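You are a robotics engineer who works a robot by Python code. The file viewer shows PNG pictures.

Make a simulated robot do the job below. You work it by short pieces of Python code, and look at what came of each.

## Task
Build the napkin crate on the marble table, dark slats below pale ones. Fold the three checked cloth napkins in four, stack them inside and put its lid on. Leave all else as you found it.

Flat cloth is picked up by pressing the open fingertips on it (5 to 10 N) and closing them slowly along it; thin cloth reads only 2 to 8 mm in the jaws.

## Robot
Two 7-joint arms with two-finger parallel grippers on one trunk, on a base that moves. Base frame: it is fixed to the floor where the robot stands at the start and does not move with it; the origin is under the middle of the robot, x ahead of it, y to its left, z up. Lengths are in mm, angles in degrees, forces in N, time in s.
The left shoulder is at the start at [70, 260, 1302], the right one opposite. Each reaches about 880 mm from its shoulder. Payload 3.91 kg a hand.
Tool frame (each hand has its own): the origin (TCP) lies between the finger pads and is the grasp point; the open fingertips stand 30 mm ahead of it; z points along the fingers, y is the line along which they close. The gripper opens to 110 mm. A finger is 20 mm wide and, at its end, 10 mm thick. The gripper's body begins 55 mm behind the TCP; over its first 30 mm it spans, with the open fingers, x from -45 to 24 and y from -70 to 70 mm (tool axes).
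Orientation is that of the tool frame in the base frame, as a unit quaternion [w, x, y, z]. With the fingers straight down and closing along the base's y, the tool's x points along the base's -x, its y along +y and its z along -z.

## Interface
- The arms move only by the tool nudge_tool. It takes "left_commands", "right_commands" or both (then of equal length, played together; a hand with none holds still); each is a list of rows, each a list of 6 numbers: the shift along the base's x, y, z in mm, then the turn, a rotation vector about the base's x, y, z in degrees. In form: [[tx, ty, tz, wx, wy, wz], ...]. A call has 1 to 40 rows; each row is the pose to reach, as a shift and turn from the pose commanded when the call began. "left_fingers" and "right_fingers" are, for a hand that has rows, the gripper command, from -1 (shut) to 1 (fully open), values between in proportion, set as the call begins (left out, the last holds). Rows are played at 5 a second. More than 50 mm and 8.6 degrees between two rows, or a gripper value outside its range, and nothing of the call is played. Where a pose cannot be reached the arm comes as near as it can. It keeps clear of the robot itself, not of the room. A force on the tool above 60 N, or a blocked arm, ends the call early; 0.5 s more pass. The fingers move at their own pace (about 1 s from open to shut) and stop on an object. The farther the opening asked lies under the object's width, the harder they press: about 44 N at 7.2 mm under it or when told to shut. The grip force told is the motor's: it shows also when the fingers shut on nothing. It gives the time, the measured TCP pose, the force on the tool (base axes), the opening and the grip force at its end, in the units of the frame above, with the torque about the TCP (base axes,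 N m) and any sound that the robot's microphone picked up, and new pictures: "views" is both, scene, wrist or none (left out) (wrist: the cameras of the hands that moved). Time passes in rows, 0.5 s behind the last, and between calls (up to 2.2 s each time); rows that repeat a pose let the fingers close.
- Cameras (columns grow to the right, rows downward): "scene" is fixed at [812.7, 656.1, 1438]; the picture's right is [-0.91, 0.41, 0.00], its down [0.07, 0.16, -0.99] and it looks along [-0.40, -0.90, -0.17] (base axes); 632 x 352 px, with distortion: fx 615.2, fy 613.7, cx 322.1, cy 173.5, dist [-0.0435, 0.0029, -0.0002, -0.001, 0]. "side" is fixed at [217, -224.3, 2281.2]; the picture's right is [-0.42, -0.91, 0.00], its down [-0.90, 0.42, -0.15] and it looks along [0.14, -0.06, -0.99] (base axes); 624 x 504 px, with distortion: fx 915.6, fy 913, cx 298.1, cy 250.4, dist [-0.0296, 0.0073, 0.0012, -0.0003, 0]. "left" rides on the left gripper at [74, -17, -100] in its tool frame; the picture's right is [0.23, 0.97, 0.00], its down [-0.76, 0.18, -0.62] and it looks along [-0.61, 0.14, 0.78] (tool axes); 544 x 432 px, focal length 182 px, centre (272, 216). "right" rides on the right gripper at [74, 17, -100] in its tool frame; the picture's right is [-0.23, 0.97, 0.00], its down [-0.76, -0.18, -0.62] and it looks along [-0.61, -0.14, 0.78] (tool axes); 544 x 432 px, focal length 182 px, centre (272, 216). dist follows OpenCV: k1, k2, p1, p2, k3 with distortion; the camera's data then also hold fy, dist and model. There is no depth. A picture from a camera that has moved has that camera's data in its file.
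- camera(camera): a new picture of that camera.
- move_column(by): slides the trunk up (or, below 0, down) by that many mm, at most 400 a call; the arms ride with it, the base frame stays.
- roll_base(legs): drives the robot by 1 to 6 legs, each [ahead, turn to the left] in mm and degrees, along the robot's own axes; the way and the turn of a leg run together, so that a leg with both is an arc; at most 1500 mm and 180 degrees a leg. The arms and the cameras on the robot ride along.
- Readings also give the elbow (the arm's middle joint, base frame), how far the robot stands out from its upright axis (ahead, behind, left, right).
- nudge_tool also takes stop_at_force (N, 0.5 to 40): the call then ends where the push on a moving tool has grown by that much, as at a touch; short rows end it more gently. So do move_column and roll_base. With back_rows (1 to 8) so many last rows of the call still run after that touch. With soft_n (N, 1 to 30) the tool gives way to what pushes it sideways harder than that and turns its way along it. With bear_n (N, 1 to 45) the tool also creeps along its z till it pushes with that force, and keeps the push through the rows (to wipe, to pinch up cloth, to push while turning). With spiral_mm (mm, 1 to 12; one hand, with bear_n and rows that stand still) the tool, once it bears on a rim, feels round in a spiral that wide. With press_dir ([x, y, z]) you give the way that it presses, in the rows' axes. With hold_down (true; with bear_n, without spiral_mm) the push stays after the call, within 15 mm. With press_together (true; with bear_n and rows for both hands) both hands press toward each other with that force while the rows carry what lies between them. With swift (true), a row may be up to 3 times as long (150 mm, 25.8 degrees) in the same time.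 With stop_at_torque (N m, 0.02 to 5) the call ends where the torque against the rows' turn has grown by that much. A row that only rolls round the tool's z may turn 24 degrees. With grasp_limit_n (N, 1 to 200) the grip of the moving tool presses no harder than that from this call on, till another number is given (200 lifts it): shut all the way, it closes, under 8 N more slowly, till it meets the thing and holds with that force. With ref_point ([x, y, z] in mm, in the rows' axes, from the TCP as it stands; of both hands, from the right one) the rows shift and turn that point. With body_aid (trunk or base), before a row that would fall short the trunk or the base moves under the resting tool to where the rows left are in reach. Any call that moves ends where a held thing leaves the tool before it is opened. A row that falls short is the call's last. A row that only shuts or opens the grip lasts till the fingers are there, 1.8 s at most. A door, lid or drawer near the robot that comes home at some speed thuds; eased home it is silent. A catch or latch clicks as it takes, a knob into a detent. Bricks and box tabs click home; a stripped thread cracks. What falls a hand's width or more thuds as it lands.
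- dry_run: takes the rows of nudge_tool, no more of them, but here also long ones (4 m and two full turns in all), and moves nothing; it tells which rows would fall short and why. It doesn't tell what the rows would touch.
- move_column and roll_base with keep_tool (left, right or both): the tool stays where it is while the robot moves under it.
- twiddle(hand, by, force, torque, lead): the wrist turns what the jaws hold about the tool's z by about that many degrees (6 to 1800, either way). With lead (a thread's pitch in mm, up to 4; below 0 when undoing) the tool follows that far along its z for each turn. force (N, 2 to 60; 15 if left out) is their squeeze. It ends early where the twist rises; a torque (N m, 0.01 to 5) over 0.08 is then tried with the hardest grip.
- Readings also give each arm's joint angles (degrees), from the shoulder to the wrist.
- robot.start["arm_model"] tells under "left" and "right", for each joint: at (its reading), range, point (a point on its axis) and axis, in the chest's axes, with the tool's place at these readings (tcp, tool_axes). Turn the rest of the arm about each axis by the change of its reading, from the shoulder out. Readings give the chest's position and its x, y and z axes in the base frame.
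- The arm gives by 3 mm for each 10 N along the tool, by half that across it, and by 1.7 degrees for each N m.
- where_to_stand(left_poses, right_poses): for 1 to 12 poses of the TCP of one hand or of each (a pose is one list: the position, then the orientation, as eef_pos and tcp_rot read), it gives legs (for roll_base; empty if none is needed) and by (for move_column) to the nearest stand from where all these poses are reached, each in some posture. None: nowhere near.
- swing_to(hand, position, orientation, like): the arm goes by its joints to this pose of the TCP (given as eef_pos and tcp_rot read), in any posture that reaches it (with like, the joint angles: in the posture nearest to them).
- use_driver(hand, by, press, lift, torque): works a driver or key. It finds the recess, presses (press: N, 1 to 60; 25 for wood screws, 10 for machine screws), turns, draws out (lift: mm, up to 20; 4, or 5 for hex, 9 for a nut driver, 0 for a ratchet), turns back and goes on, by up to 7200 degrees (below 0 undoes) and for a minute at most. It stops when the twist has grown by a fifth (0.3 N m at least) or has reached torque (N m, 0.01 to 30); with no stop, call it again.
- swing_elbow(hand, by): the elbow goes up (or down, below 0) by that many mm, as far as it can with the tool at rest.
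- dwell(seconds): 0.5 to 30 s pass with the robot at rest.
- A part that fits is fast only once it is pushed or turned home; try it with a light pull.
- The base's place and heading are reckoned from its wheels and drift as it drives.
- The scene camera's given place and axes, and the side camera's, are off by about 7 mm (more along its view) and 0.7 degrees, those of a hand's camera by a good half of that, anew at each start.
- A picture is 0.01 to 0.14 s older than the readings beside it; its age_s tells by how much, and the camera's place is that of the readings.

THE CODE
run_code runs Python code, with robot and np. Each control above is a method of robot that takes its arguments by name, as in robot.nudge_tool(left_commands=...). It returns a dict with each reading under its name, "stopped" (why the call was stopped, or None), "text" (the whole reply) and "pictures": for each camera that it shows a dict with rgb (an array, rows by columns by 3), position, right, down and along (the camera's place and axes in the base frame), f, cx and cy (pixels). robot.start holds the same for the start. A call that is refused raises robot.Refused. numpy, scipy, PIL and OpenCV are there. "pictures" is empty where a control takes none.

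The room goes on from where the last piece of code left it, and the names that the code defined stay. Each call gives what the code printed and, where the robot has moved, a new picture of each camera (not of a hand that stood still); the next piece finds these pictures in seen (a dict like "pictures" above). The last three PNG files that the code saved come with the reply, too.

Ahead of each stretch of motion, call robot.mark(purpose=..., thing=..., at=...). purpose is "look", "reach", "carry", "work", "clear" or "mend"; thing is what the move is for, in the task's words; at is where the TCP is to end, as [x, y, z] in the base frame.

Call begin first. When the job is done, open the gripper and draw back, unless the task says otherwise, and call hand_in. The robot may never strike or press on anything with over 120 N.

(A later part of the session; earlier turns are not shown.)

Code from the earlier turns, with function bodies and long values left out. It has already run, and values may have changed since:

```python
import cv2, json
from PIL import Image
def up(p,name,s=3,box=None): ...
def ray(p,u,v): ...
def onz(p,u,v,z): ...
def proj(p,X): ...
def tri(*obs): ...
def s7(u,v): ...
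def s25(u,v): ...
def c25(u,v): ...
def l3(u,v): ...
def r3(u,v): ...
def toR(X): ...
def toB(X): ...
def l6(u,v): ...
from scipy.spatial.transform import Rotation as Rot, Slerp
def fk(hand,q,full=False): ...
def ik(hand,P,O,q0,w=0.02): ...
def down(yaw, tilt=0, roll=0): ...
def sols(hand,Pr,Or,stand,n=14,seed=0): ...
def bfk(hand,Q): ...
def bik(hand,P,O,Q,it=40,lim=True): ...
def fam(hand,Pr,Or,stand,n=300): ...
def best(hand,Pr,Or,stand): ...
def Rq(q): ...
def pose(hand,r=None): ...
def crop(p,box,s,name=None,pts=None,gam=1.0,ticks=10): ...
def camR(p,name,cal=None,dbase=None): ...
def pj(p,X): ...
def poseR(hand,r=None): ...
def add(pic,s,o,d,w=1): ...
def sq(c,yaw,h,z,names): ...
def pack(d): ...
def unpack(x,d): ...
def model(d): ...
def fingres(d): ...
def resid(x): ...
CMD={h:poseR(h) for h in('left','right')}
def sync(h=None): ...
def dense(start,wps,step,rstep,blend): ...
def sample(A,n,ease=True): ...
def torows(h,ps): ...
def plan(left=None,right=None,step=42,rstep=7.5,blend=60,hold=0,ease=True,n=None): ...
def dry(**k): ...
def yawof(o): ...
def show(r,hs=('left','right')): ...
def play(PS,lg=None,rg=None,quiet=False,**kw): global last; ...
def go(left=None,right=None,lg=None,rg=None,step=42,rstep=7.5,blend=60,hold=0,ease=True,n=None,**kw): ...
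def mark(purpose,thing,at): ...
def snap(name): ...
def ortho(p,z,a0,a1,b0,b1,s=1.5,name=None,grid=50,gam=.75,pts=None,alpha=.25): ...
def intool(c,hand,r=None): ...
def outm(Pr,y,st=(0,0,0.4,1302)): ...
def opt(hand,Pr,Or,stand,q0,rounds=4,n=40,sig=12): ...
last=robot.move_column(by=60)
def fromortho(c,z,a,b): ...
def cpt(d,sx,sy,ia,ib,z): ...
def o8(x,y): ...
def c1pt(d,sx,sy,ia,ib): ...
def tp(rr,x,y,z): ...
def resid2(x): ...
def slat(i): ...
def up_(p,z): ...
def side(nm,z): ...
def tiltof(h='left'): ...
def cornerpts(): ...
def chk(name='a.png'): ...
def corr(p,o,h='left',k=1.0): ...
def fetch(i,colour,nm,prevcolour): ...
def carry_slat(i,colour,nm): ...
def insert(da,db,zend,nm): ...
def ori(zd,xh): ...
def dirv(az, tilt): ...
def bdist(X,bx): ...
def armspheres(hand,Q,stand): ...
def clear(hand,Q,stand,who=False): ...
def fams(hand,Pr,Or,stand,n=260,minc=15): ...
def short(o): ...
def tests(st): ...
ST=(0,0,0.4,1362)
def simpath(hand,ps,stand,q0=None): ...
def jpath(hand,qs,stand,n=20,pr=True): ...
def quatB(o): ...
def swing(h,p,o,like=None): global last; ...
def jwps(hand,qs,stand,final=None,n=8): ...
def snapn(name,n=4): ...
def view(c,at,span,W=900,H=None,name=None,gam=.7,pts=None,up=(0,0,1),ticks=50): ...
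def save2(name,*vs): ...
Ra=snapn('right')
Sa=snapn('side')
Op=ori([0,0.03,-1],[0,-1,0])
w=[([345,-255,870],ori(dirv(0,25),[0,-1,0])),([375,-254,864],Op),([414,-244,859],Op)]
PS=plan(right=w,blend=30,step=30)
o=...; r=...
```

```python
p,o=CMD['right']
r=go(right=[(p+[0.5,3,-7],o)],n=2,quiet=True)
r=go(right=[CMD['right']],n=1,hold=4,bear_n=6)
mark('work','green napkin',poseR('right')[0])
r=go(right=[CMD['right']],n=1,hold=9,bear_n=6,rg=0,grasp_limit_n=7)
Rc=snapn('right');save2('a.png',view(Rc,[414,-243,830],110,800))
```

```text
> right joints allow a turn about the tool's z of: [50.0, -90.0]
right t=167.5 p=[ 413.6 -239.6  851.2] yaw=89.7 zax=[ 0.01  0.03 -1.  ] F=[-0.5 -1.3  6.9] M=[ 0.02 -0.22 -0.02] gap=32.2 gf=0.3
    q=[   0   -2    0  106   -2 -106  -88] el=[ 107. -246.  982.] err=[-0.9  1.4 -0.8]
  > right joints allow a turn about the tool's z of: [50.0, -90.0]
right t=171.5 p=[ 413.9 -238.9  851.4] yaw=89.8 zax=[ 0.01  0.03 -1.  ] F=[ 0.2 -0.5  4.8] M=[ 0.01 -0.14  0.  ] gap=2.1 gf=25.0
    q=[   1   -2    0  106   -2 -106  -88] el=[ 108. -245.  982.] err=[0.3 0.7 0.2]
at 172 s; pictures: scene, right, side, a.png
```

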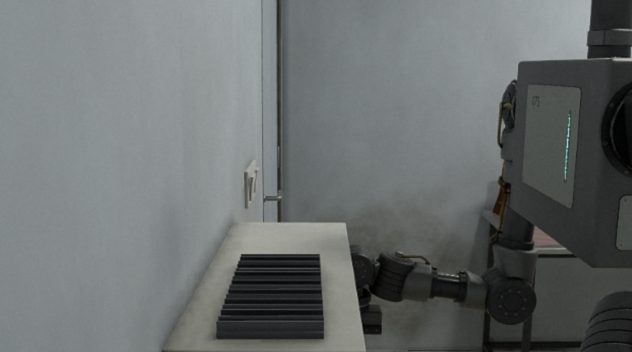

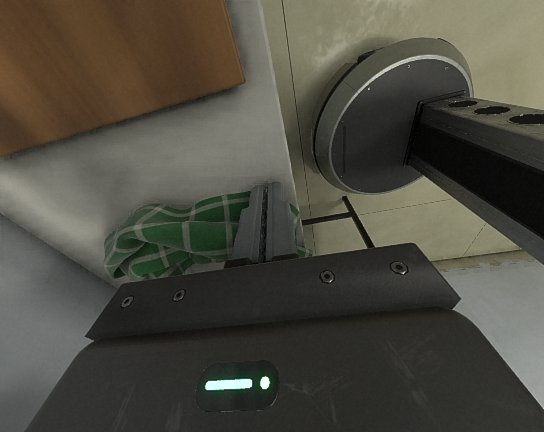

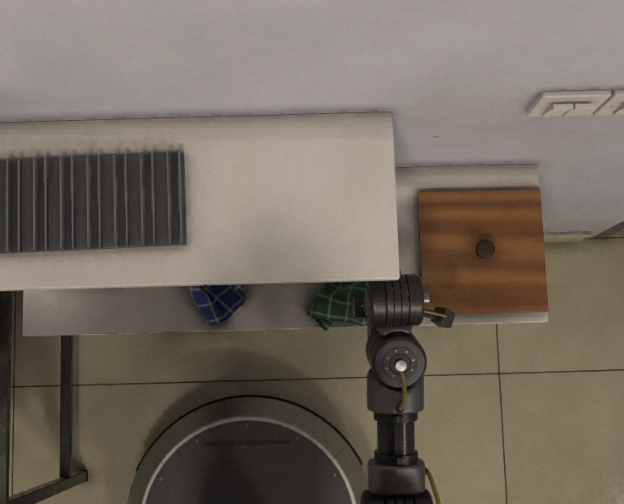

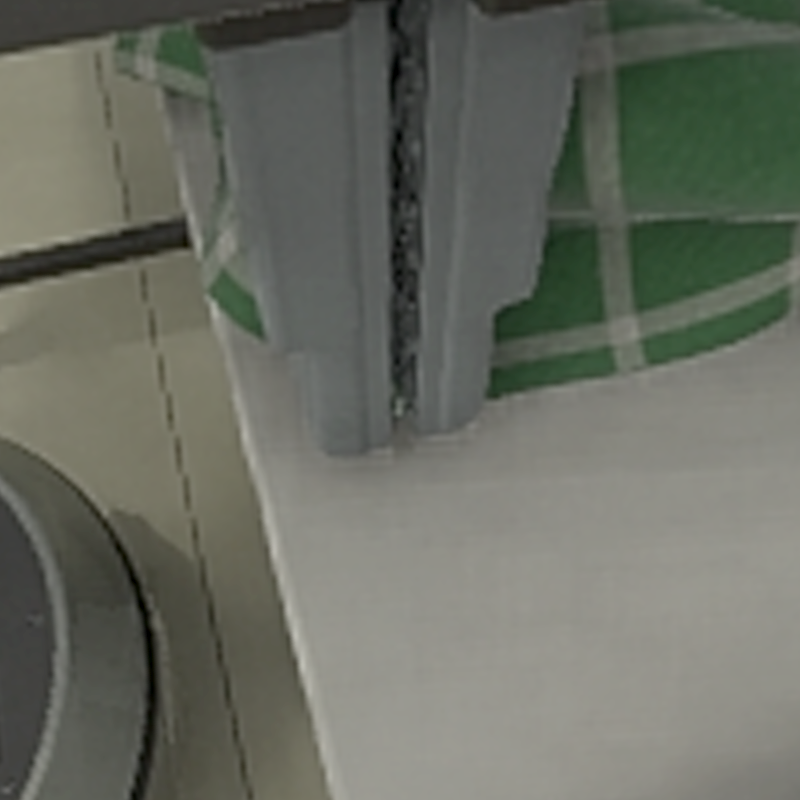

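```python
mark('carry','green napkin',[300,-260,1200])
p,o=CMD['right']
r=go(right=[(p+[-2,-2,12],o),([378,-262,868],o)],step=14,blend=10,rg=0,grasp_limit_n=200)
Rc=snapn('right');save2('a.png',view(Rc,poseR('right')[0]+[0,0,-30],140,800))
```

```text
> right joints allow a turn about the tool's z of: [50.0, -80.0]
right t=173.1 p=[ 377.3 -262.2  865.1] yaw=89.8 zax=[ 0.    0.03 -1.  ] F=[-0.3 -0.  -0.2] M=[ 0.02 -0.07 -0.01] gap=2.1 gf=24.6
    q=[  -4   -3    4  114   -2 -110  -93] el=[  75. -245.  980.] err=[-0.7 -0.2 -2.9]
at 173 s; pictures: scene, right, side, a.png
```

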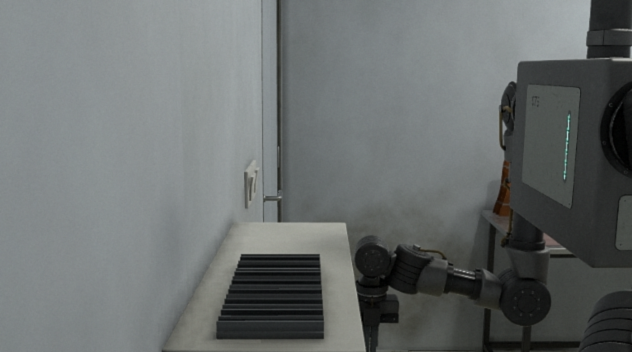

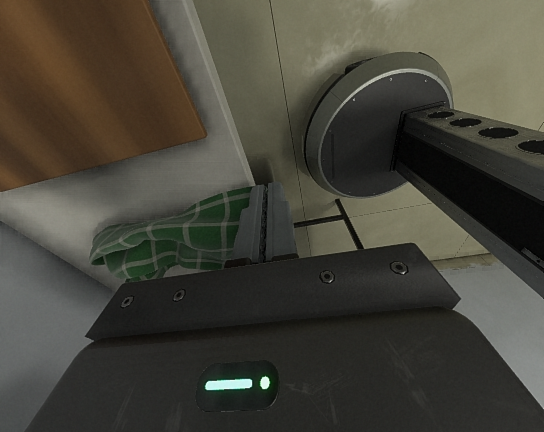

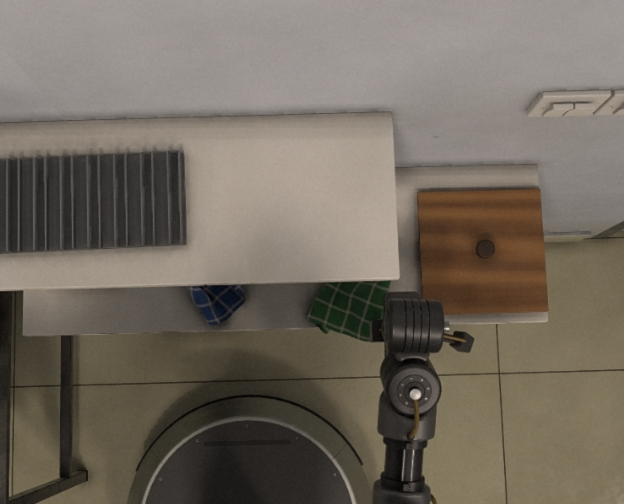

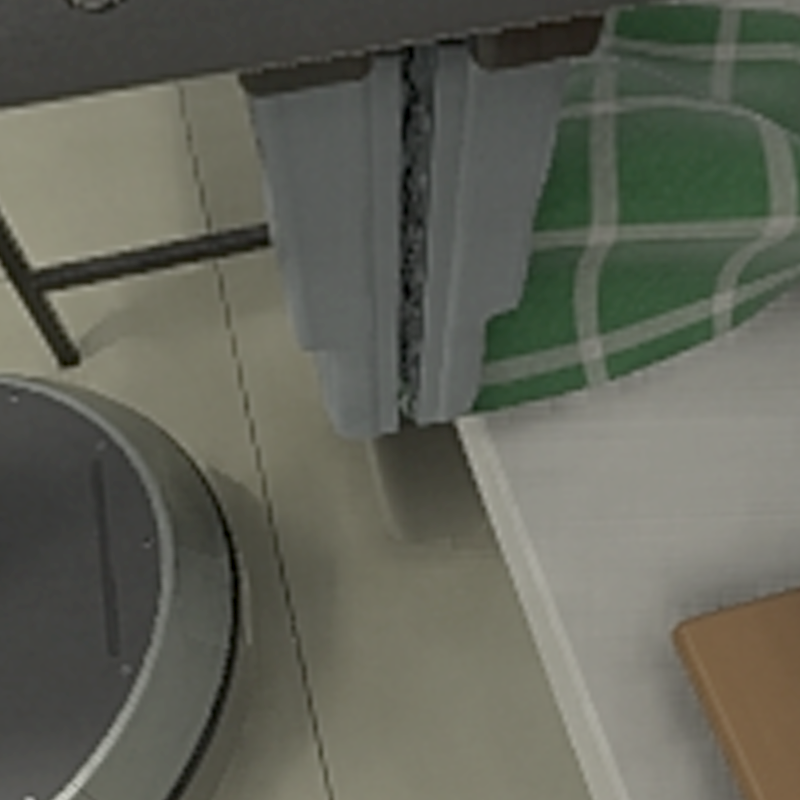

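```python
sync('right')
w=[([352,-262,955],ori(dirv(0,28),[0,-1,0]))]
r=dry(right=w,step=25)
if 'every row' in r['text']:
    r=go(right=w,step=25)
    if r['right_finger_gap']>0.8:
        mark('carry','green napkin',[240,560,1200])
        last=robot.roll_base(legs=[[-408,-90],[-330,0]]);sync();show(last)
        print(toR(last['chest position']),last['robot x, y, heading'],last['chest axes'])
```

```text
6 rows: every row is in reach
  > right joints allow a turn about the tool's z of: [30.0, -100.0]
right t=174.8 p=[ 352.6 -261.8  955.2] yaw=90.2 zax=[ 0.47 -0.   -0.88] F=[-0.8 -0.2  0.2] M=[ 0.05 -0.08  0.01] gap=2.1 gf=24.6
    q=[-18  -4   4 139  -2 -93 -94] el=[ -17. -236.  991.] err=[0.6 0.2 0.2]
  > cut short: leg 1
left t=181.5 p=[203.1 324.1 959.3] yaw=-178.9 zax=[-0.03 -0.18 -0.98] F=[ 0.  -0.1 -0.2] M=[0. 0. 0.] gap=23.8 gf=0.0
    q=[  78   90 -117  131  -48  -28   29] el=[ 369.  507. 1340.] err=[0. 0. 0.]
right t=181.5 p=[-528.5  229.8  955.1] yaw=1.3 zax=[ 0.01 -0.47 -0.88] F=[-0.3  0.5  0.2] M=[-0.04 -0.04  0.04] gap=2.1 gf=24.2
    q=[-18  -4   4 139  -1 -93 -95] el=[-508.  601.  992.] err=[0. 0. 0.]
[-271.29  585.9  1359.6 ] [-8.6, 646.0, -112.8] [[-0.3868, -0.9222, -0.0009], [0.9222, -0.3868, -0.0002], [-0.0002, -0.0009, 1.0]]
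at 182 s; pictures: scene, right, left, side
```

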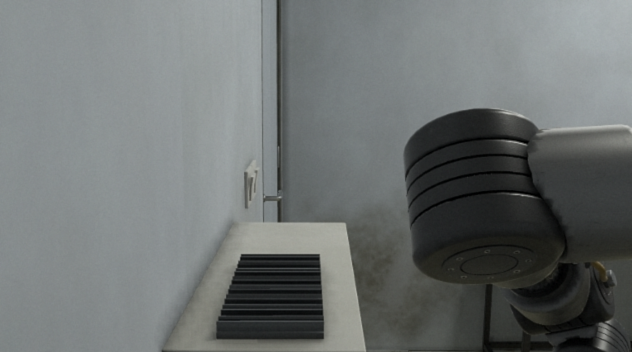

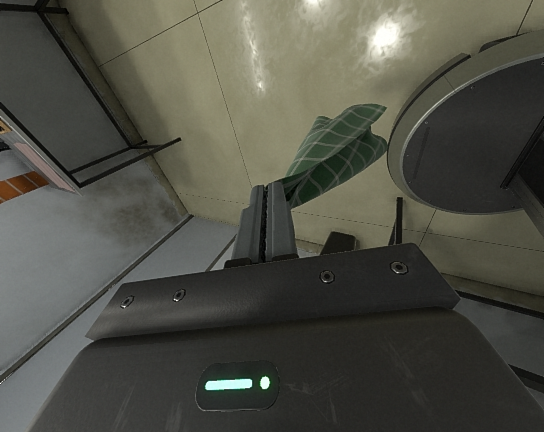

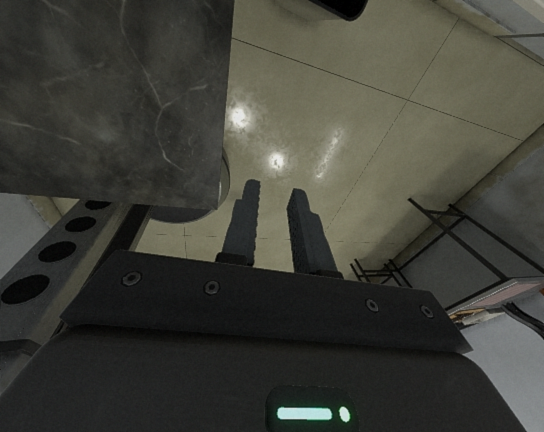

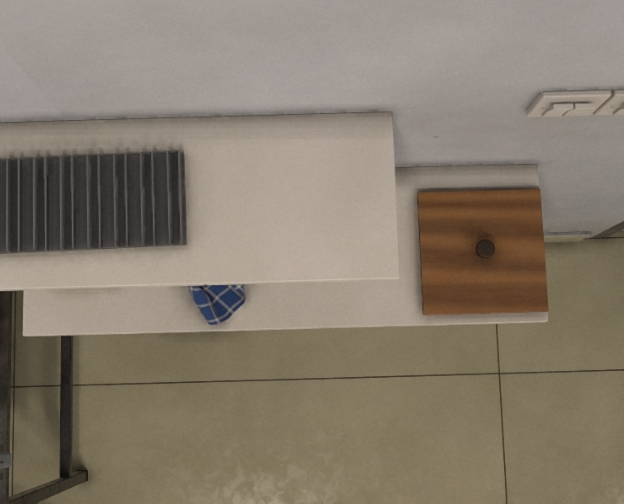

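```python
def stand():
    c=toR(last['chest position']);x=toR(last['chest axes'][0]);return (c[0],c[1],float(np.degrees(np.arctan2(x[1],x[0]))),c[2])
def at_future(p,o,fut):
    s=stand();Rz=Rot.from_euler('z',s[2]-fut[2],degrees=True).as_matrix()
    return Rz@(np.array(p,float)-[fut[0],fut[1],0])+[s[0],s[1],0],Rz@o
s=stand();FUT=(s[0],s[1],0,s[3]);print(s)
def side_x(az): return [np.sin(np.radians(az)),-np.cos(np.radians(az)),0]  # to the right of az
for az in (0,25,50):
  for t in (45,70):
    print('R',az,t,fams('right',(240,540,1195),ori(dirv(az,t),side_x(az)),FUT))
for az in (-30,-60,-90):
  for P in((240,600,940),np.array([240,560,960])-220*dirv(az,90)):
    print('L',az,np.round(P),fams('left',P,ori(dirv(az,85),[0,0,-1]),FUT))
Rh=snapn('right');p,o=poseR('right');save2('a.png',view(Rh,p+[0,0,-200],330,900,up=(1,0,0)))
```

```text
(np.float64(-271.28595231097967), np.float64(585.8957689544488), -88.65472599964612, np.float64(1359.6))
R 0 45 {'IN': (15, array([ 126,   -7, -123,  124,  -68,  -25,  129]), array([ 111,  399, 1563]), 136)}
R 0 70 {'DN': (2, array([  46,   10,  -57,  130,  -40, -113,    3]), array([  82,  283, 1111]), 122), 'IN': (2, array([  69,   18,  -90,  130,   -1, -112,    1]), array([ 145,  242, 1229]), 139)}
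R 25 45 {'DN': (0, array([  28,  -12,  -23,  129,   -1, -115,  -88]), array([  -3,  419, 1050]), 19), 'IN': (15, array([ 114,   14, -111,  129,  -62,  -36,   87]), array([ 145,  266, 1502]), 176)}
R 25 70 {'DN': (9, array([ 28,  13, -42, 135,   0, -81, -61]), array([  -8,  263, 1039]), 88), 'IN': (9, array([ 42,  24, -63, 135,  13, -81, -50]), array([  49,  198, 1105]), 149)}
R 50 45 {'DN': (1, array([ 75,  26, -59, 124, -82, -28,  36]), array([ 143,  185, 1286]), 205), 'IN': (19, array([ 91,  30, -83, 125, -61, -26,  38]), array([ 140,  161, 1369]), 216)}
R 50 70 {'DN': (13, array([ 39,  21, -26, 130, -69, -42,  -4]), array([  44,  201, 1099]), 148), 'IN': (13, array([ 57,  38, -61, 130, -36, -41,  -2]), array([  71,  115, 1201]), 203)}
L -30 [240 600 940] {'OUT': (42, array([ 20,  20, -77,  93,  40, -13,  26]), array([ -69,  947, 1018]), 91), 'DN': (38, array([ 10,  16, -58,  94,  25,  -9,  17]), array([-122,  924,  996]), 85)}
L -30 [ 49. 670. 960.] {'OUT': (25, array([  2,  34, -89, 119,  58,  -5,   6]), array([-189, 1032, 1029]), 100), 'DN': (24, array([-16,  30, -60, 120,  34,  -2,   2]), array([-282, 1010, 1026]), 99)}
L -60 [240 600 940] {'OUT': (52, array([ 37,  30, -88,  88,  19,   8,  45]), array([   6, 1007, 1085]), 91), 'DN': (49, array([ 23,  26, -60,  89,  -5,   9,  32]), array([ -52,  989, 1041]), 91)}
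L -60 [130. 751. 960.] {'OUT': (36, array([  38,   54, -106,  108,   35,   14,   43]), array([ -58, 1135, 1159]), 82), 'DN': (37, array([-11,  28,  -8, 107, -44,  13,  19]), array([-234, 1023, 1025]), 111)}
L -90 [240 600 940] {'OUT': (48, array([ 49,  26, -92,  70,  -3,  42,  46]), array([  65,  983, 1126]), 84), 'DN': (37, array([ 37,  20, -56,  64, -46,  36,  17]), array([  32,  954, 1080]), 84)}
L -90 [240. 780. 960.] {'OUT': (57, array([ 46,  42, -77,  69, -27,  58,  31]), array([  18, 1079, 1155]), 106), 'DN': (31, array([ 41,  38, -59,  64, -53,  54,  13]), array([  16, 1059, 1133]), 106)}
at 184 s; pictures: a.png
```

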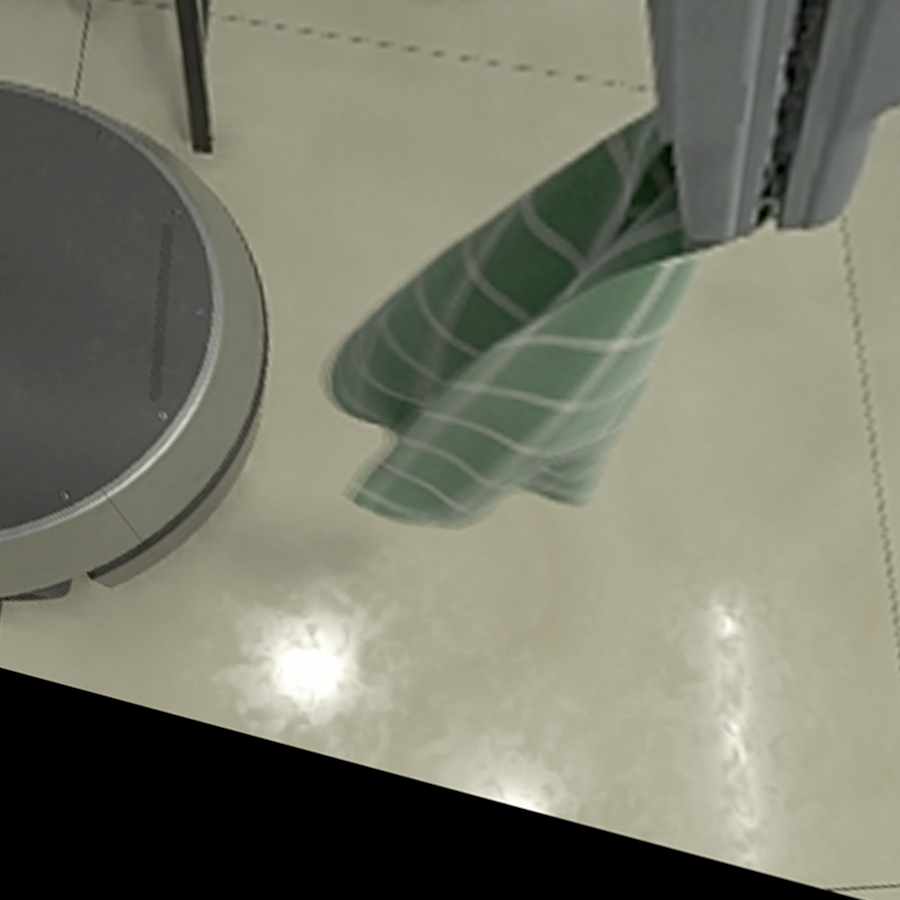

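```python
HOLD=(np.array([260,600,1170.]),ori(dirv(35,62),side_x(35)))
WATCH=(np.array([150,810,930.]),ori(dirv(-62,82),[0,0,-1]))
print(fams('right',*HOLD,FUT));print(fams('left',*WATCH,FUT))
wr=[at_future([230,450,1040],ori(dirv(15,48),side_x(15)),FUT),at_future(*HOLD,FUT)]
wl=[at_future(*WATCH,FUT)]
PS=plan(left=wl,right=wr,step=36)
for h in PS:
    o=simpath(h,PS[h],stand());print(h,o[::3].round(),o[-1].round(),clear(h,o[:,:7],stand(),True))
r=dry(left=wl,right=wr,step=36)
```

```text
{'DN': (10, array([ 58,  15, -56, 122, -74, -64,  29]), array([ 123,  250, 1179]), 161), 'IN': (21, array([ 69,  20, -72, 123, -61, -62,  34]), array([ 144,  226, 1240]), 185)}
{'OUT': (46, array([ 35,  57, -99,  98,  28,  25,  48]), array([ -73, 1148, 1168]), 68), 'DN': (46, array([ -4,  42, -22,  97, -33,  24,  23]), array([-193, 1092, 1070]), 86)}
left [[  78.   89. -117.  130.  -45.  -26.   29.    0.]
 [  74.   86. -120.  125.  -26.  -11.   29.    0.]
 [  67.   79. -122.  118.   -5.    3.   33.    0.]
 [  56.   68. -120.  109.   17.   14.   41.    0.]
 [  45.   57. -114.   99.   35.   23.   50.    0.]] [  43.   56. -113.   97.   37.   24.   52.    0.] {}
right [[ -17.   -4.    3.  139.   -3.  -93.  -93.    0.]
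 [  -7.   -5.   -3.  135.  -13.  -90.  -84.    0.]
 [   3.   -4.  -10.  129.  -19.  -85.  -78.    0.]
 [   7.  -18.   -9.  128.  -18.  -85.  -93.    0.]
 [  12.  -23.  -13.  125.   -5.  -85. -111.   34.]] [  13.  -23.  -16.  124.    2.  -85. -117.   35.] {'self': -40}
14 rows: every row is in reach
at 186 s; pictures: scene, side
```

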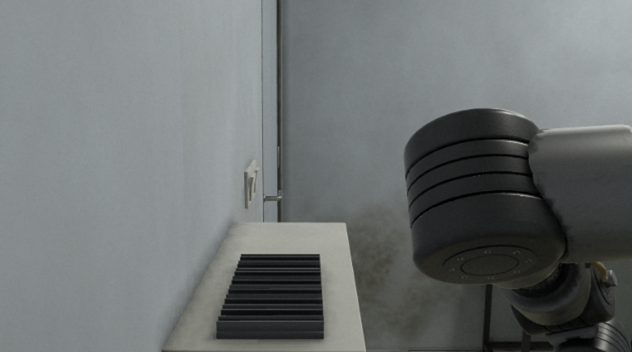

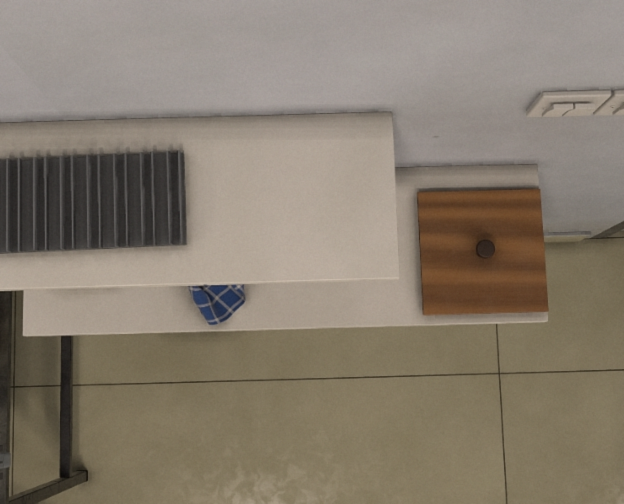

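```python
r=play(PS,lg=46)
s=stand();rad=np.linalg.norm(toR(last['left_elbow'])[:2]-s[:2]);print('elbow radius',rad,last['stands out'])
if not r['stopped'] and rad<615 and r['right_finger_gap']>.8:
    last=robot.roll_base(legs=[[0,-s[2]]]);sync();show(last);print(stand())
```

```text
> left joints allow a turn about the tool's z of: [230.0, -130.0]
  > right joints allow a turn about the tool's z of: [320.0, 0.0]
left t=193.4 p=[-37.3 170.5 930.2] yaw=-150.8 zax=[-0.86 -0.48 -0.14] F=[ 1.   0.1 -0.3] M=[-0.03  0.06 -0.06] gap=45.8 gf=0.0
    q=[  43   56 -112   97   36   24   52] el=[ 292.  379. 1179.] err=[0.1 0.6 0.2]
right t=193.4 p=[-245.    55.8 1170. ] yaw=36.5 zax=[ 0.52 -0.71 -0.47] F=[0.1 0.4 1.1] M=[ 0.12  0.11 -0.06] gap=2.1 gf=24.6
    q=[  29  -11  -45  122   79  -88 -153] el=[-431.  317. 1049.] err=[-0.2  0.8 -0. ]
elbow radius 600.0908264587953 [560.0, 280.0, 640.0, 330.0]
left t=197.8 p=[157.9 796.  930.3] yaw=-64.2 zax=[ 0.43 -0.89 -0.14] F=[-0.3  0.7 -0.6] M=[-0.11 -0.06 -0.02] gap=45.8 gf=0.0
    q=[  43   56 -112   97   36   24   52] el=[ -31. 1137. 1179.] err=[0. 0. 0.]
right t=197.8 p=[ 260.3  582.4 1169.9] yaw=122.8 zax=[ 0.74  0.48 -0.47] F=[-0.3  0.2  1.2] M=[-0.09  0.09 -0.07] gap=1.8 gf=24.7
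    q=[  29  -11  -45  122   81  -88 -155] el=[  -9.  412. 1050.] err=[0. 0. 0.]
(np.float64(-271.4924812846204), np.float64(587.3370689867277), -2.0678819651623894, np.float64(1359.6))
at 198 s; pictures: scene, right, left, side
```

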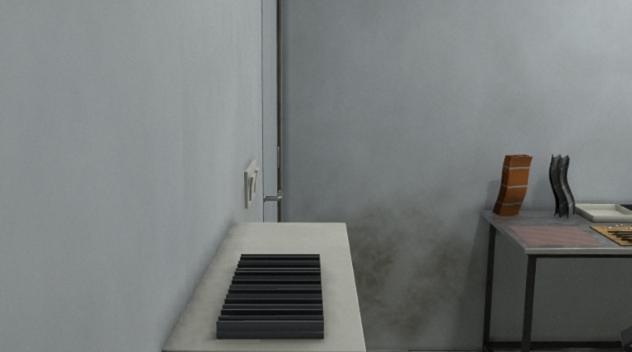

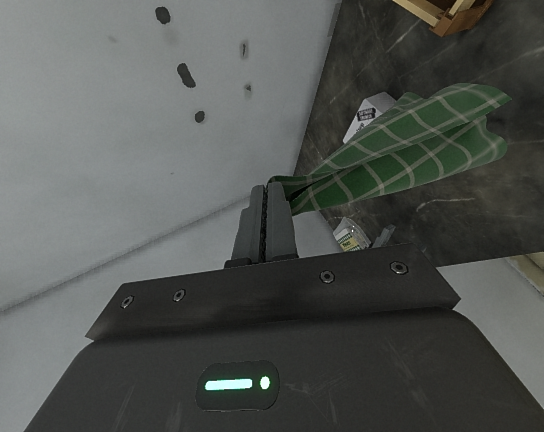

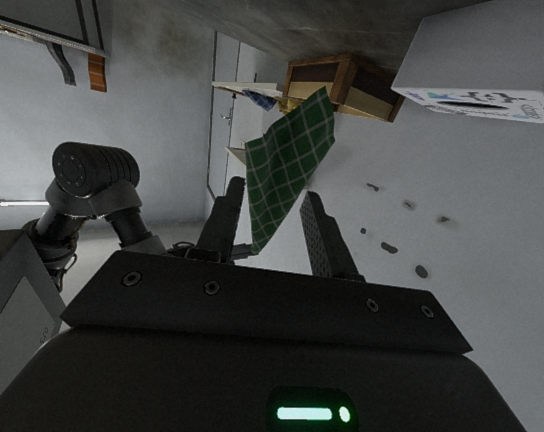

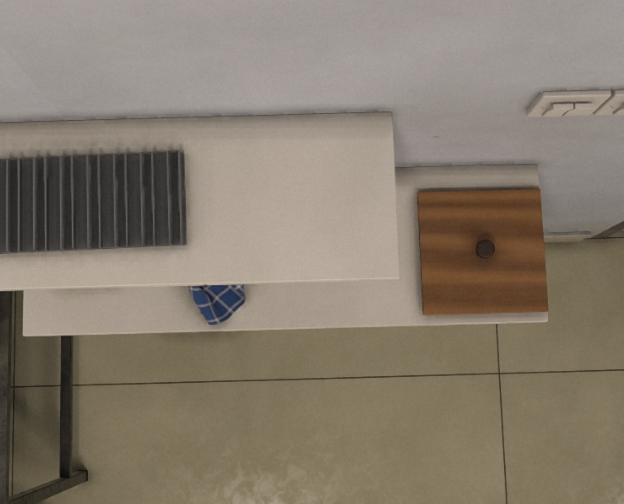

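```python
def both(at,span=420,W=800,H=None,name='a.png',pts=None,n=2):
    Lc=snapn('left',n);Rc=snapn('right',n);vl=view(Lc,at,span,W,H,pts=pts,gam=.6);vr=view(Rc,at,span,W,H,pts=pts,gam=.6);save2(name,vl,vr);return vl,vr,Lc,Rc
vl,vr,Lc,Rc=both([280,595,960],330,800,1100)
```

```text
at 200 s; pictures: a.png
```

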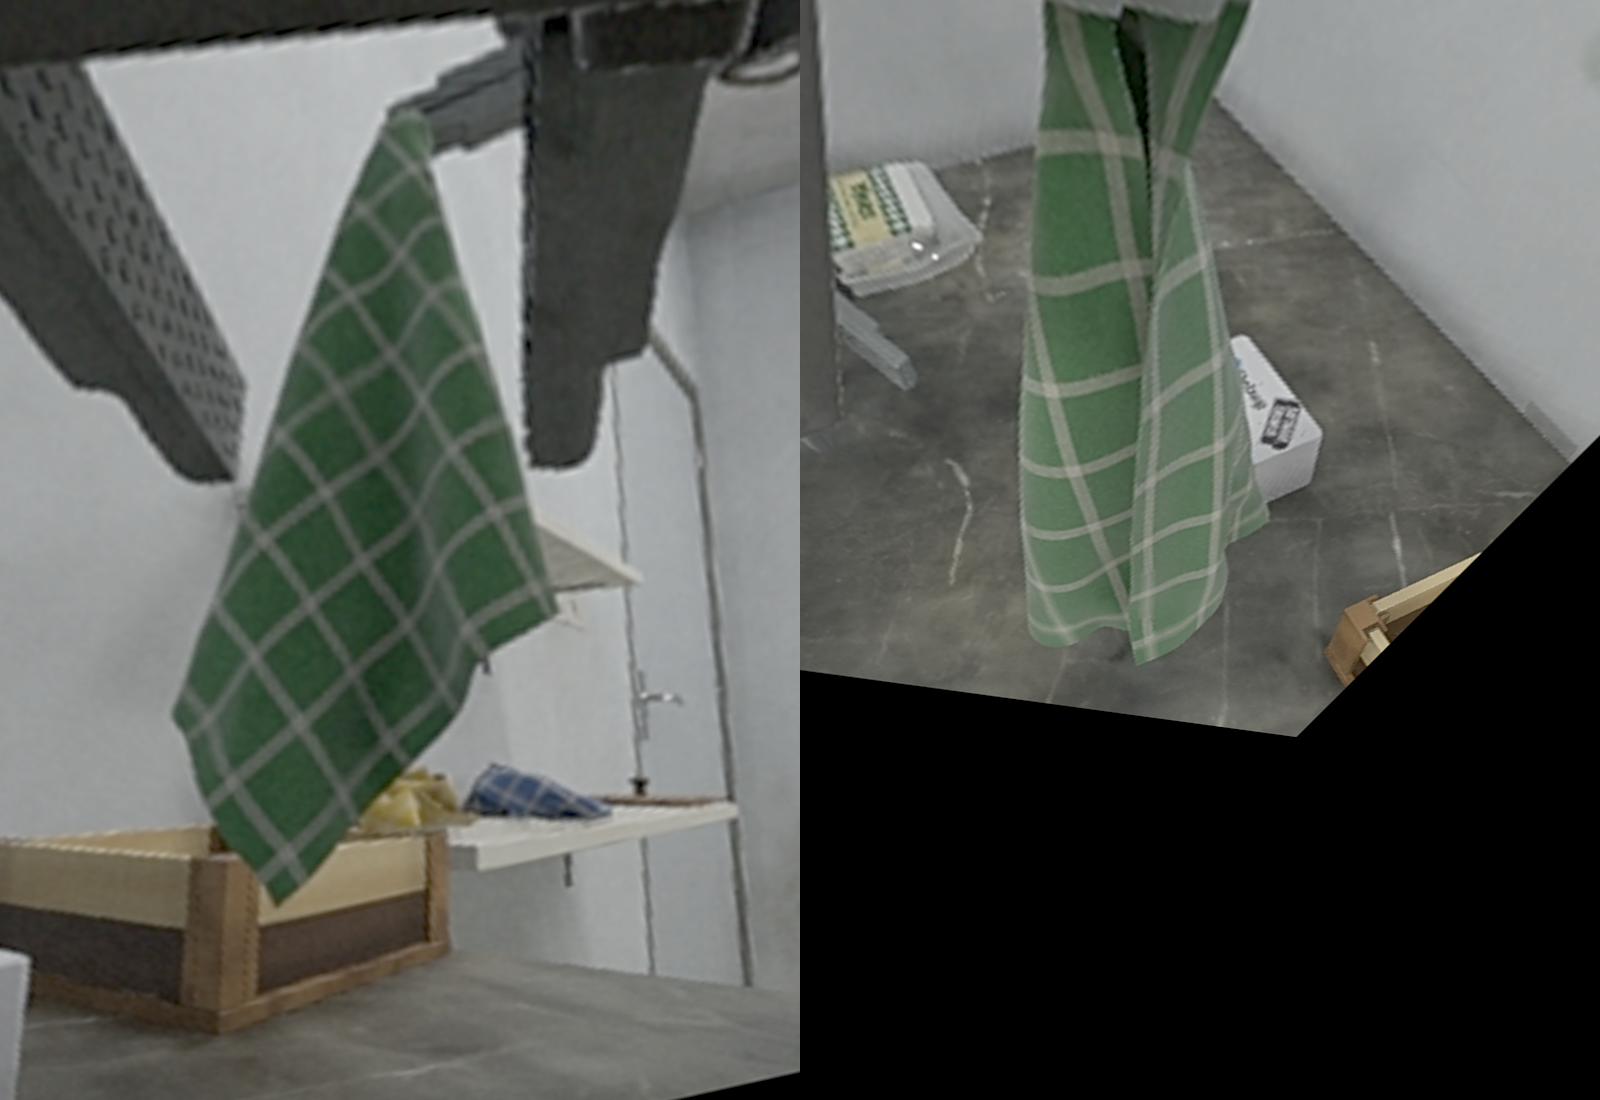

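```python
p,o=poseR('right');tip=p+30*o[:,2];print('tip',tip)
Dp,e=tri((vl,277,905),(vr,1268-800,518));print('D',Dp,e,np.linalg.norm(Dp-tip))
print('top',tri((vl,405,115),(Rc,268,183)))
def atdist(v,u,w,c,d):
    o_,r_=ray(v,u,w);t=np.roots([1,2*r_@(o_-c),(o_-c)@(o_-c)-d*d]);return o_+r_*t.real.max()
for d in (205,220,235): print(d,'B',atdist(vr,1137-800,663,tip,d),'leftrim',atdist(vr,1040-800,645,tip,d+10))
print(tri((vl,555,612),(vr,1050-800,647)),tri((vl,175,718),(vr,1228-800,545)))
print('crate near-left post top',onz(vr,1345-800,612,832.5),onz(vl,222,858,832.5),'base',onz(vl,220,1032,762.4))
Rc=snapn('right',4);crop(Rc,(380,60,544,220),8,'a.png',gam=.7)
```

```text
tip [ 282.54  596.83 1155.89]
D [334.4 638.8 839.9] [29.0, 29.0] 322.9527618337134
top (array([ 279.4,  593.2, 1162.4]), [9.3, 9.3])
205 B [237.27 561.35 959.12] leftrim [206.61 586.24 955.02]
220 B [238.62 567.94 942.26] leftrim [205.86 594.   939.06]
235 B [239.93 574.34 925.88] leftrim [205.12 601.57 923.49]
(array([210.2, 598.1, 926.4]), [1.5, 1.5]) (array([327.4, 648.1, 882. ]), [16.7, 16.7])
crate near-left post top [372.38 586.05 832.5 ] [393.35 572.79 832.5 ] base [383.03 579.39 762.4 ]
at 202 s; pictures: a.png
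```

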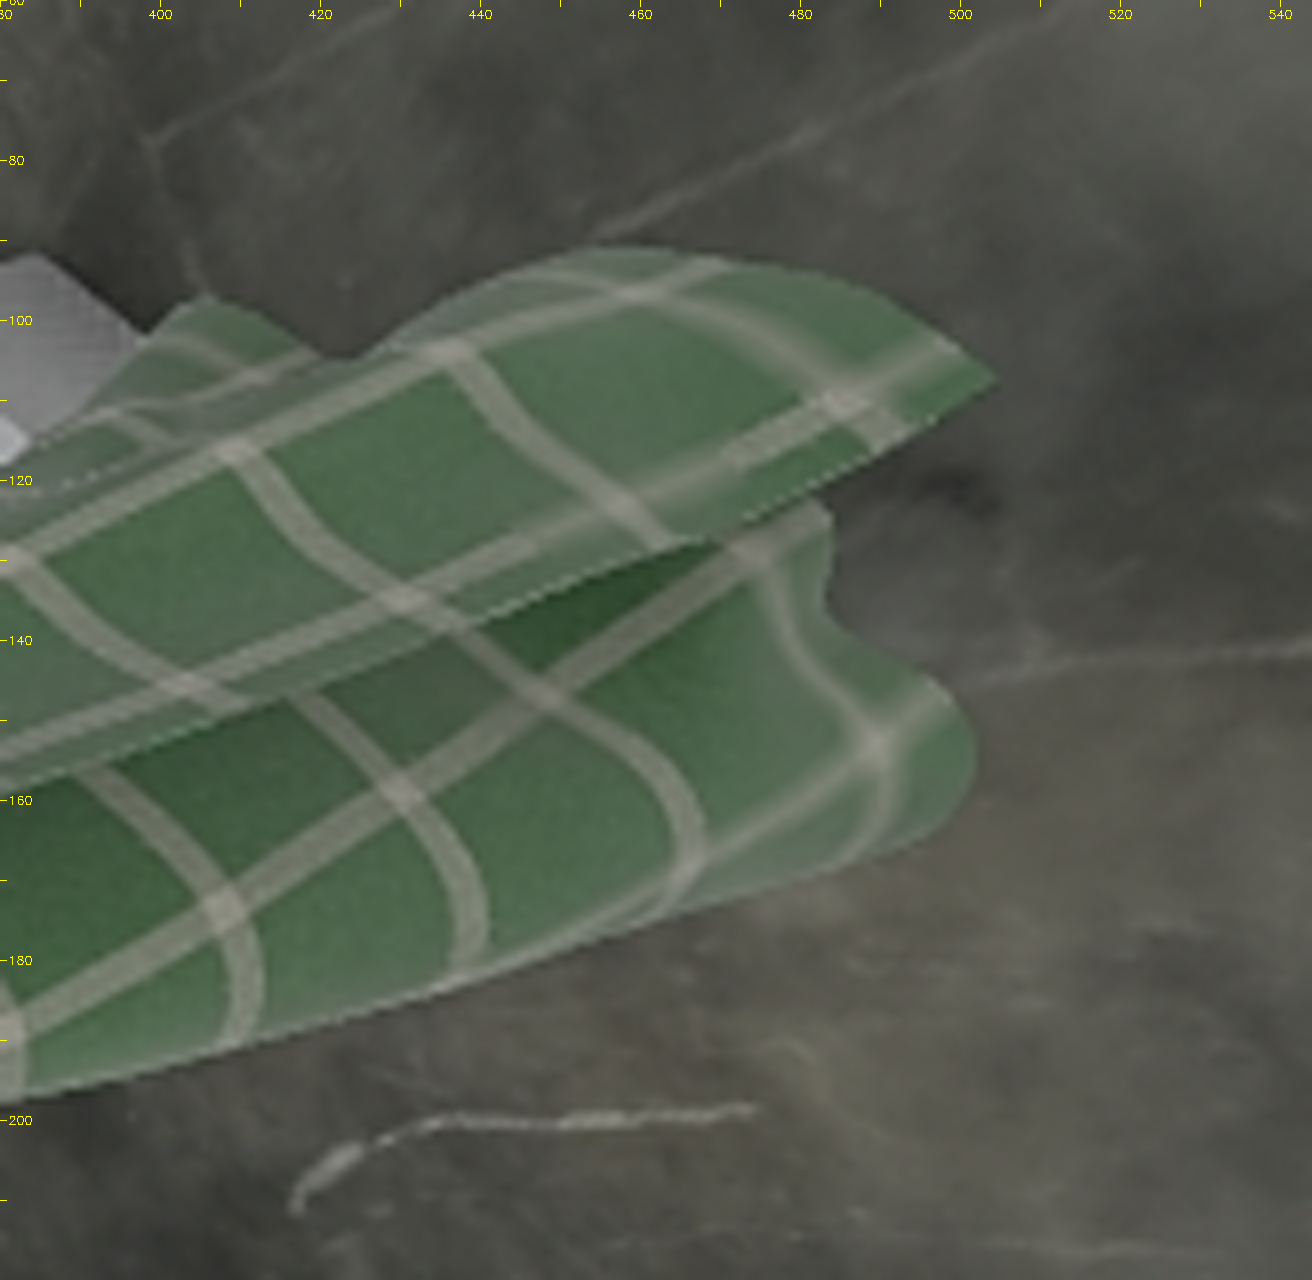

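```python
def oriR(az,tilt,roll):  # roll 0: x to the right of az ; 90: x down/back ; 180: x left
    o=ori(dirv(az,tilt),side_x(az));return o@Rot.from_euler('z',roll,degrees=True).as_matrix()
print(oriR(0,50,90)[:,0])
ST=stand()
wr=[([255,505,1145],oriR(5,52,70))];wl=[([205,730,915],ori(dirv(-75,82),[0,0,-1]))]
print(fams('right',*wr[0],ST))
r=dry(left=wl,right=wr,step=25,rstep=7)
if 'every row' in r['text']:
    mark('reach','green napkin',[260,560,910])
    r=go(left=wl,right=wr,step=25,rstep=7)
```

```text
[-0.64 -0.   -0.77]
{'DN': (12, array([  37,   13,  -51,  126,    0, -103,   28]), array([  29,  256, 1074]), 108), 'IN': (11, array([  45,   18,  -64,  126,   18, -103,   25]), array([  58,  228, 1110]), 138)}
15 rows: every row is in reach
  > left joints allow a turn about the tool's z of: [240.0, -170.0]
  > right joints allow a turn about the tool's z of: [150.0, -20.0]
left t=205.4 p=[204.6 729.7 915.3] yaw=-74.9 zax=[ 0.26 -0.96 -0.14] F=[-0.4  0.8 -0.6] M=[-0.11 -0.04  0.01] gap=45.8 gf=0.1
    q=[  48   45 -111   85   28   31   56] el=[  26. 1082. 1159.] err=[-0.4 -0.3  0.3]
right t=205.4 p=[ 255.2  504.4 1144.8] yaw=17.6 zax=[ 0.79  0.07 -0.62] F=[-0.7  0.   1. ] M=[-0.04  0.06 -0.01] gap=1.8 gf=24.7
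    q=[  70   19 -102  125   62 -105   17] el=[ 128.  215. 1231.] err=[ 0.2 -0.6 -0.2]
at 205 s; pictures: scene, right, left, side
```

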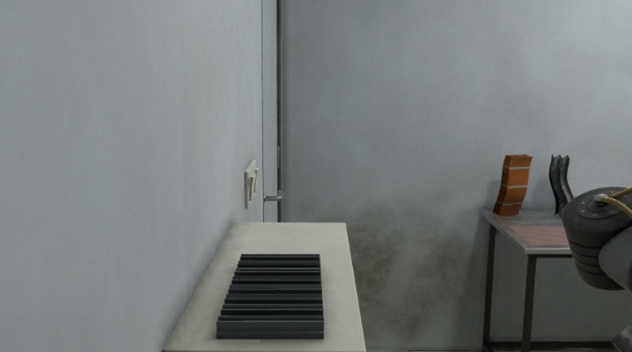

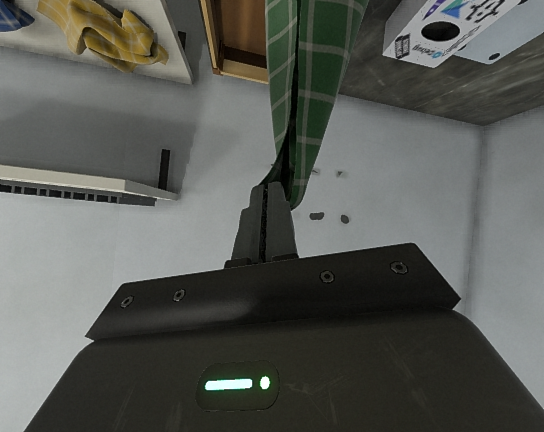

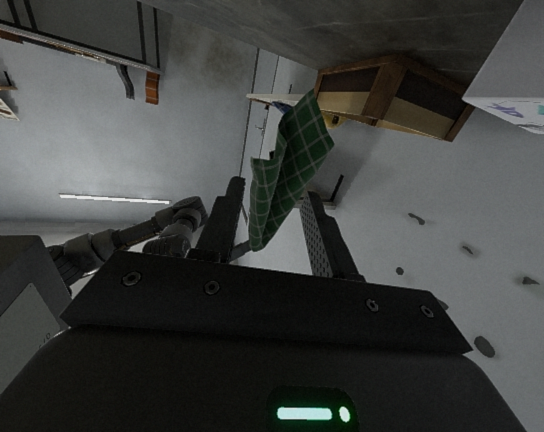

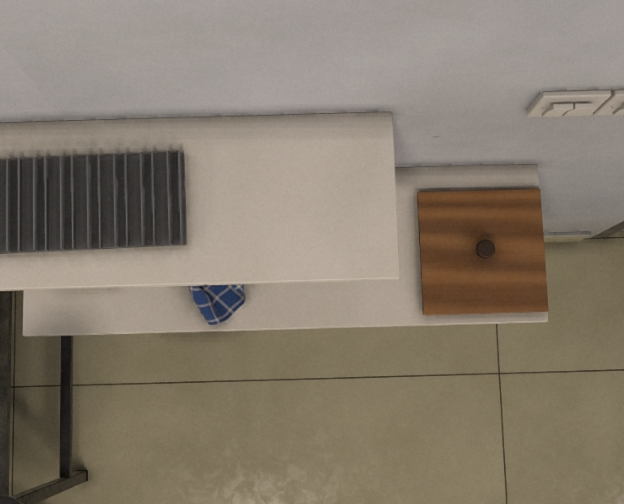

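```python
vl,vr,Lc,Rc=both([275,510,950],330,800,1100)
```

```text
at 207 s; pictures: a.png
```

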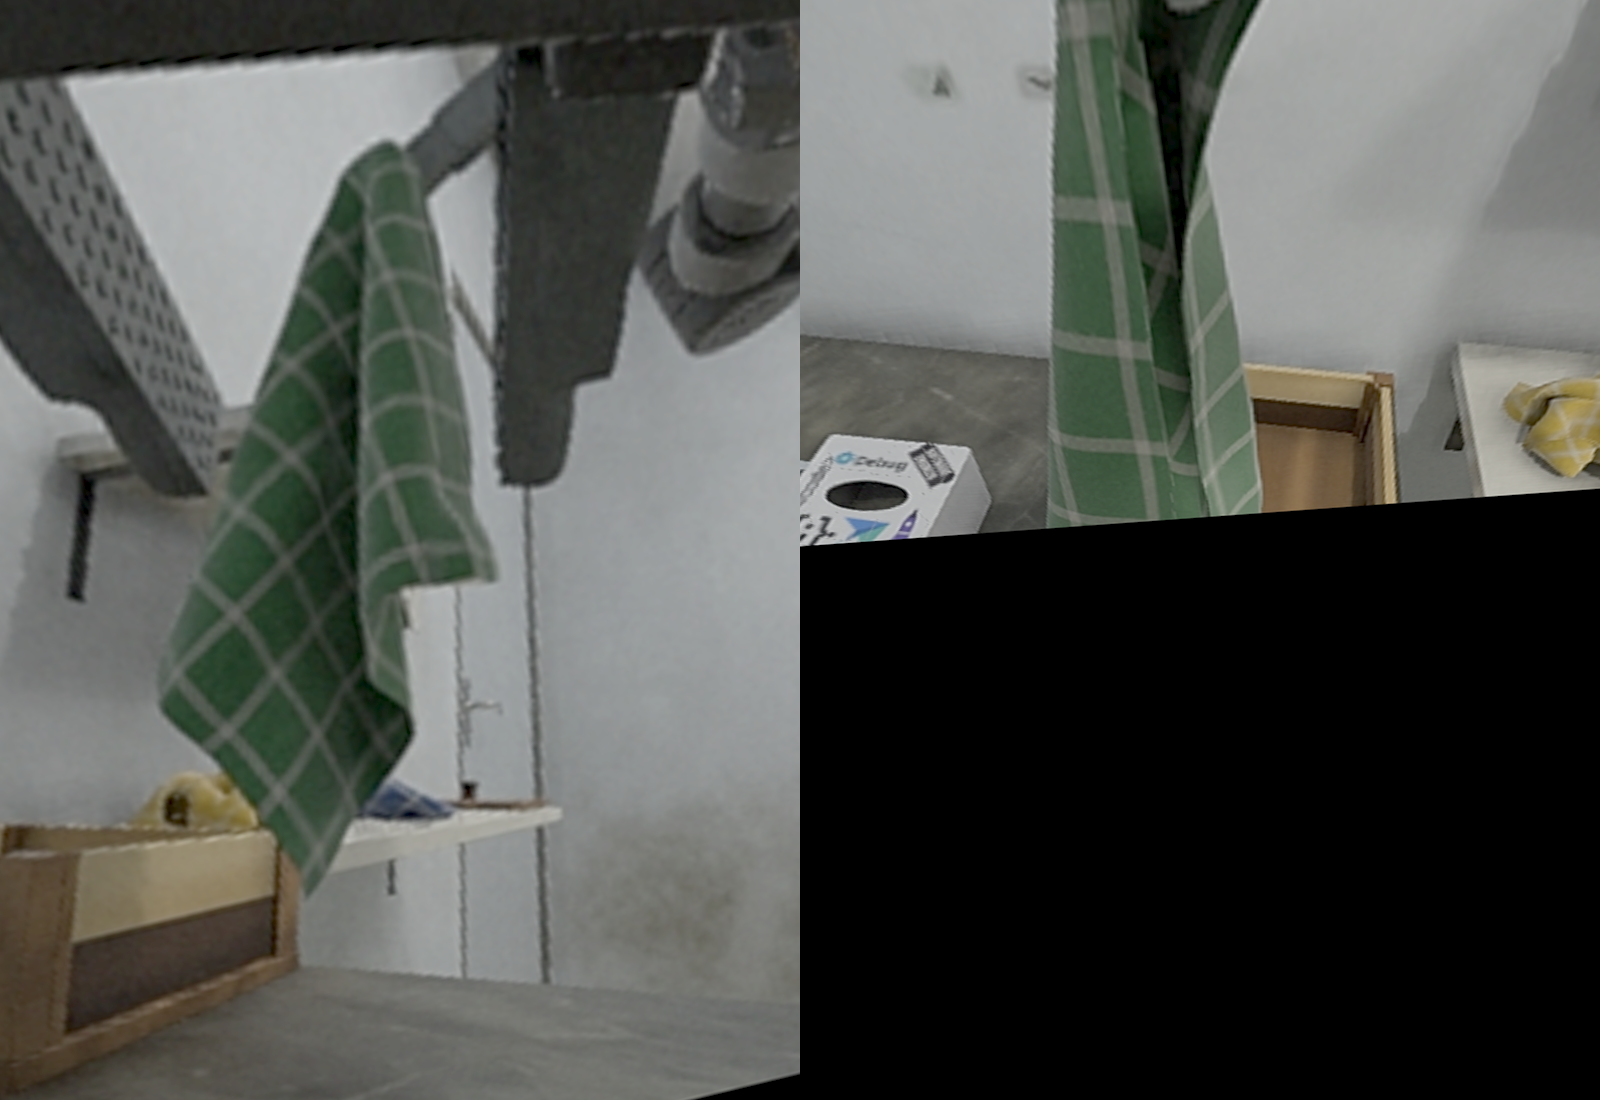

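```python
def rayplane(obs,v,p1,p2):
    o_,d1=ray(v,*p1);_,d2=ray(v,*p2);n=np.cross(d1,d2);o2,d=ray(*obs);return o2+d*((o_-o2)@n)/(d@n)
p,o=poseR('right');tip=p+30*o[:,2];print('tip',tip)
Cp=rayplane((vl,495,580),vr,(1150-800,352),(1172-800,520));print('C',Cp,np.linalg.norm(Cp-tip))
for pl in ((432,222),(447,297),(455,345),(465,410),(472,480)):
    print(pl,[tri((vl,*pl),(vr,u-800,v))[1][0] for u,v in((1112,25),(1130,215),(1150,352),(1167,447))],rayplane((vl,*pl),vr,(1130-800,215),(1167-800,447)).round())
print('D',atdist(vl,310,895,tip,325),Lc['position'])
Lc=snapn('left',4);Rc=snapn('right',4)
save2('a.png',view(Lc,Cp+[25,0,70],200,800,1000,gam=.55),view(Rc,Cp+[25,0,150],120,800,1000,gam=.6))
```

```text
tip [ 278.74  506.41 1126.33]
C [235.79 508.06 934.42] 196.66167197674628
(432, 222) [9.7, 2.1, 13.9, 23.5] [ 256.  522. 1094.]
(447, 297) [26.4, 13.6, 0.7, 10.2] [ 251.  518. 1058.]
(455, 345) [37.3, 23.9, 10.0, 1.7] [ 248.  515. 1036.]
(465, 410) [52.3, 38.0, 22.8, 9.8] [ 245.  512. 1007.]
(472, 480) [68.3, 52.8, 36.0, 21.6] [244. 510. 977.]
D [335.82 461.07 809.61] [158.42 823.95 856.35]
at 207 s; pictures: a.png
```

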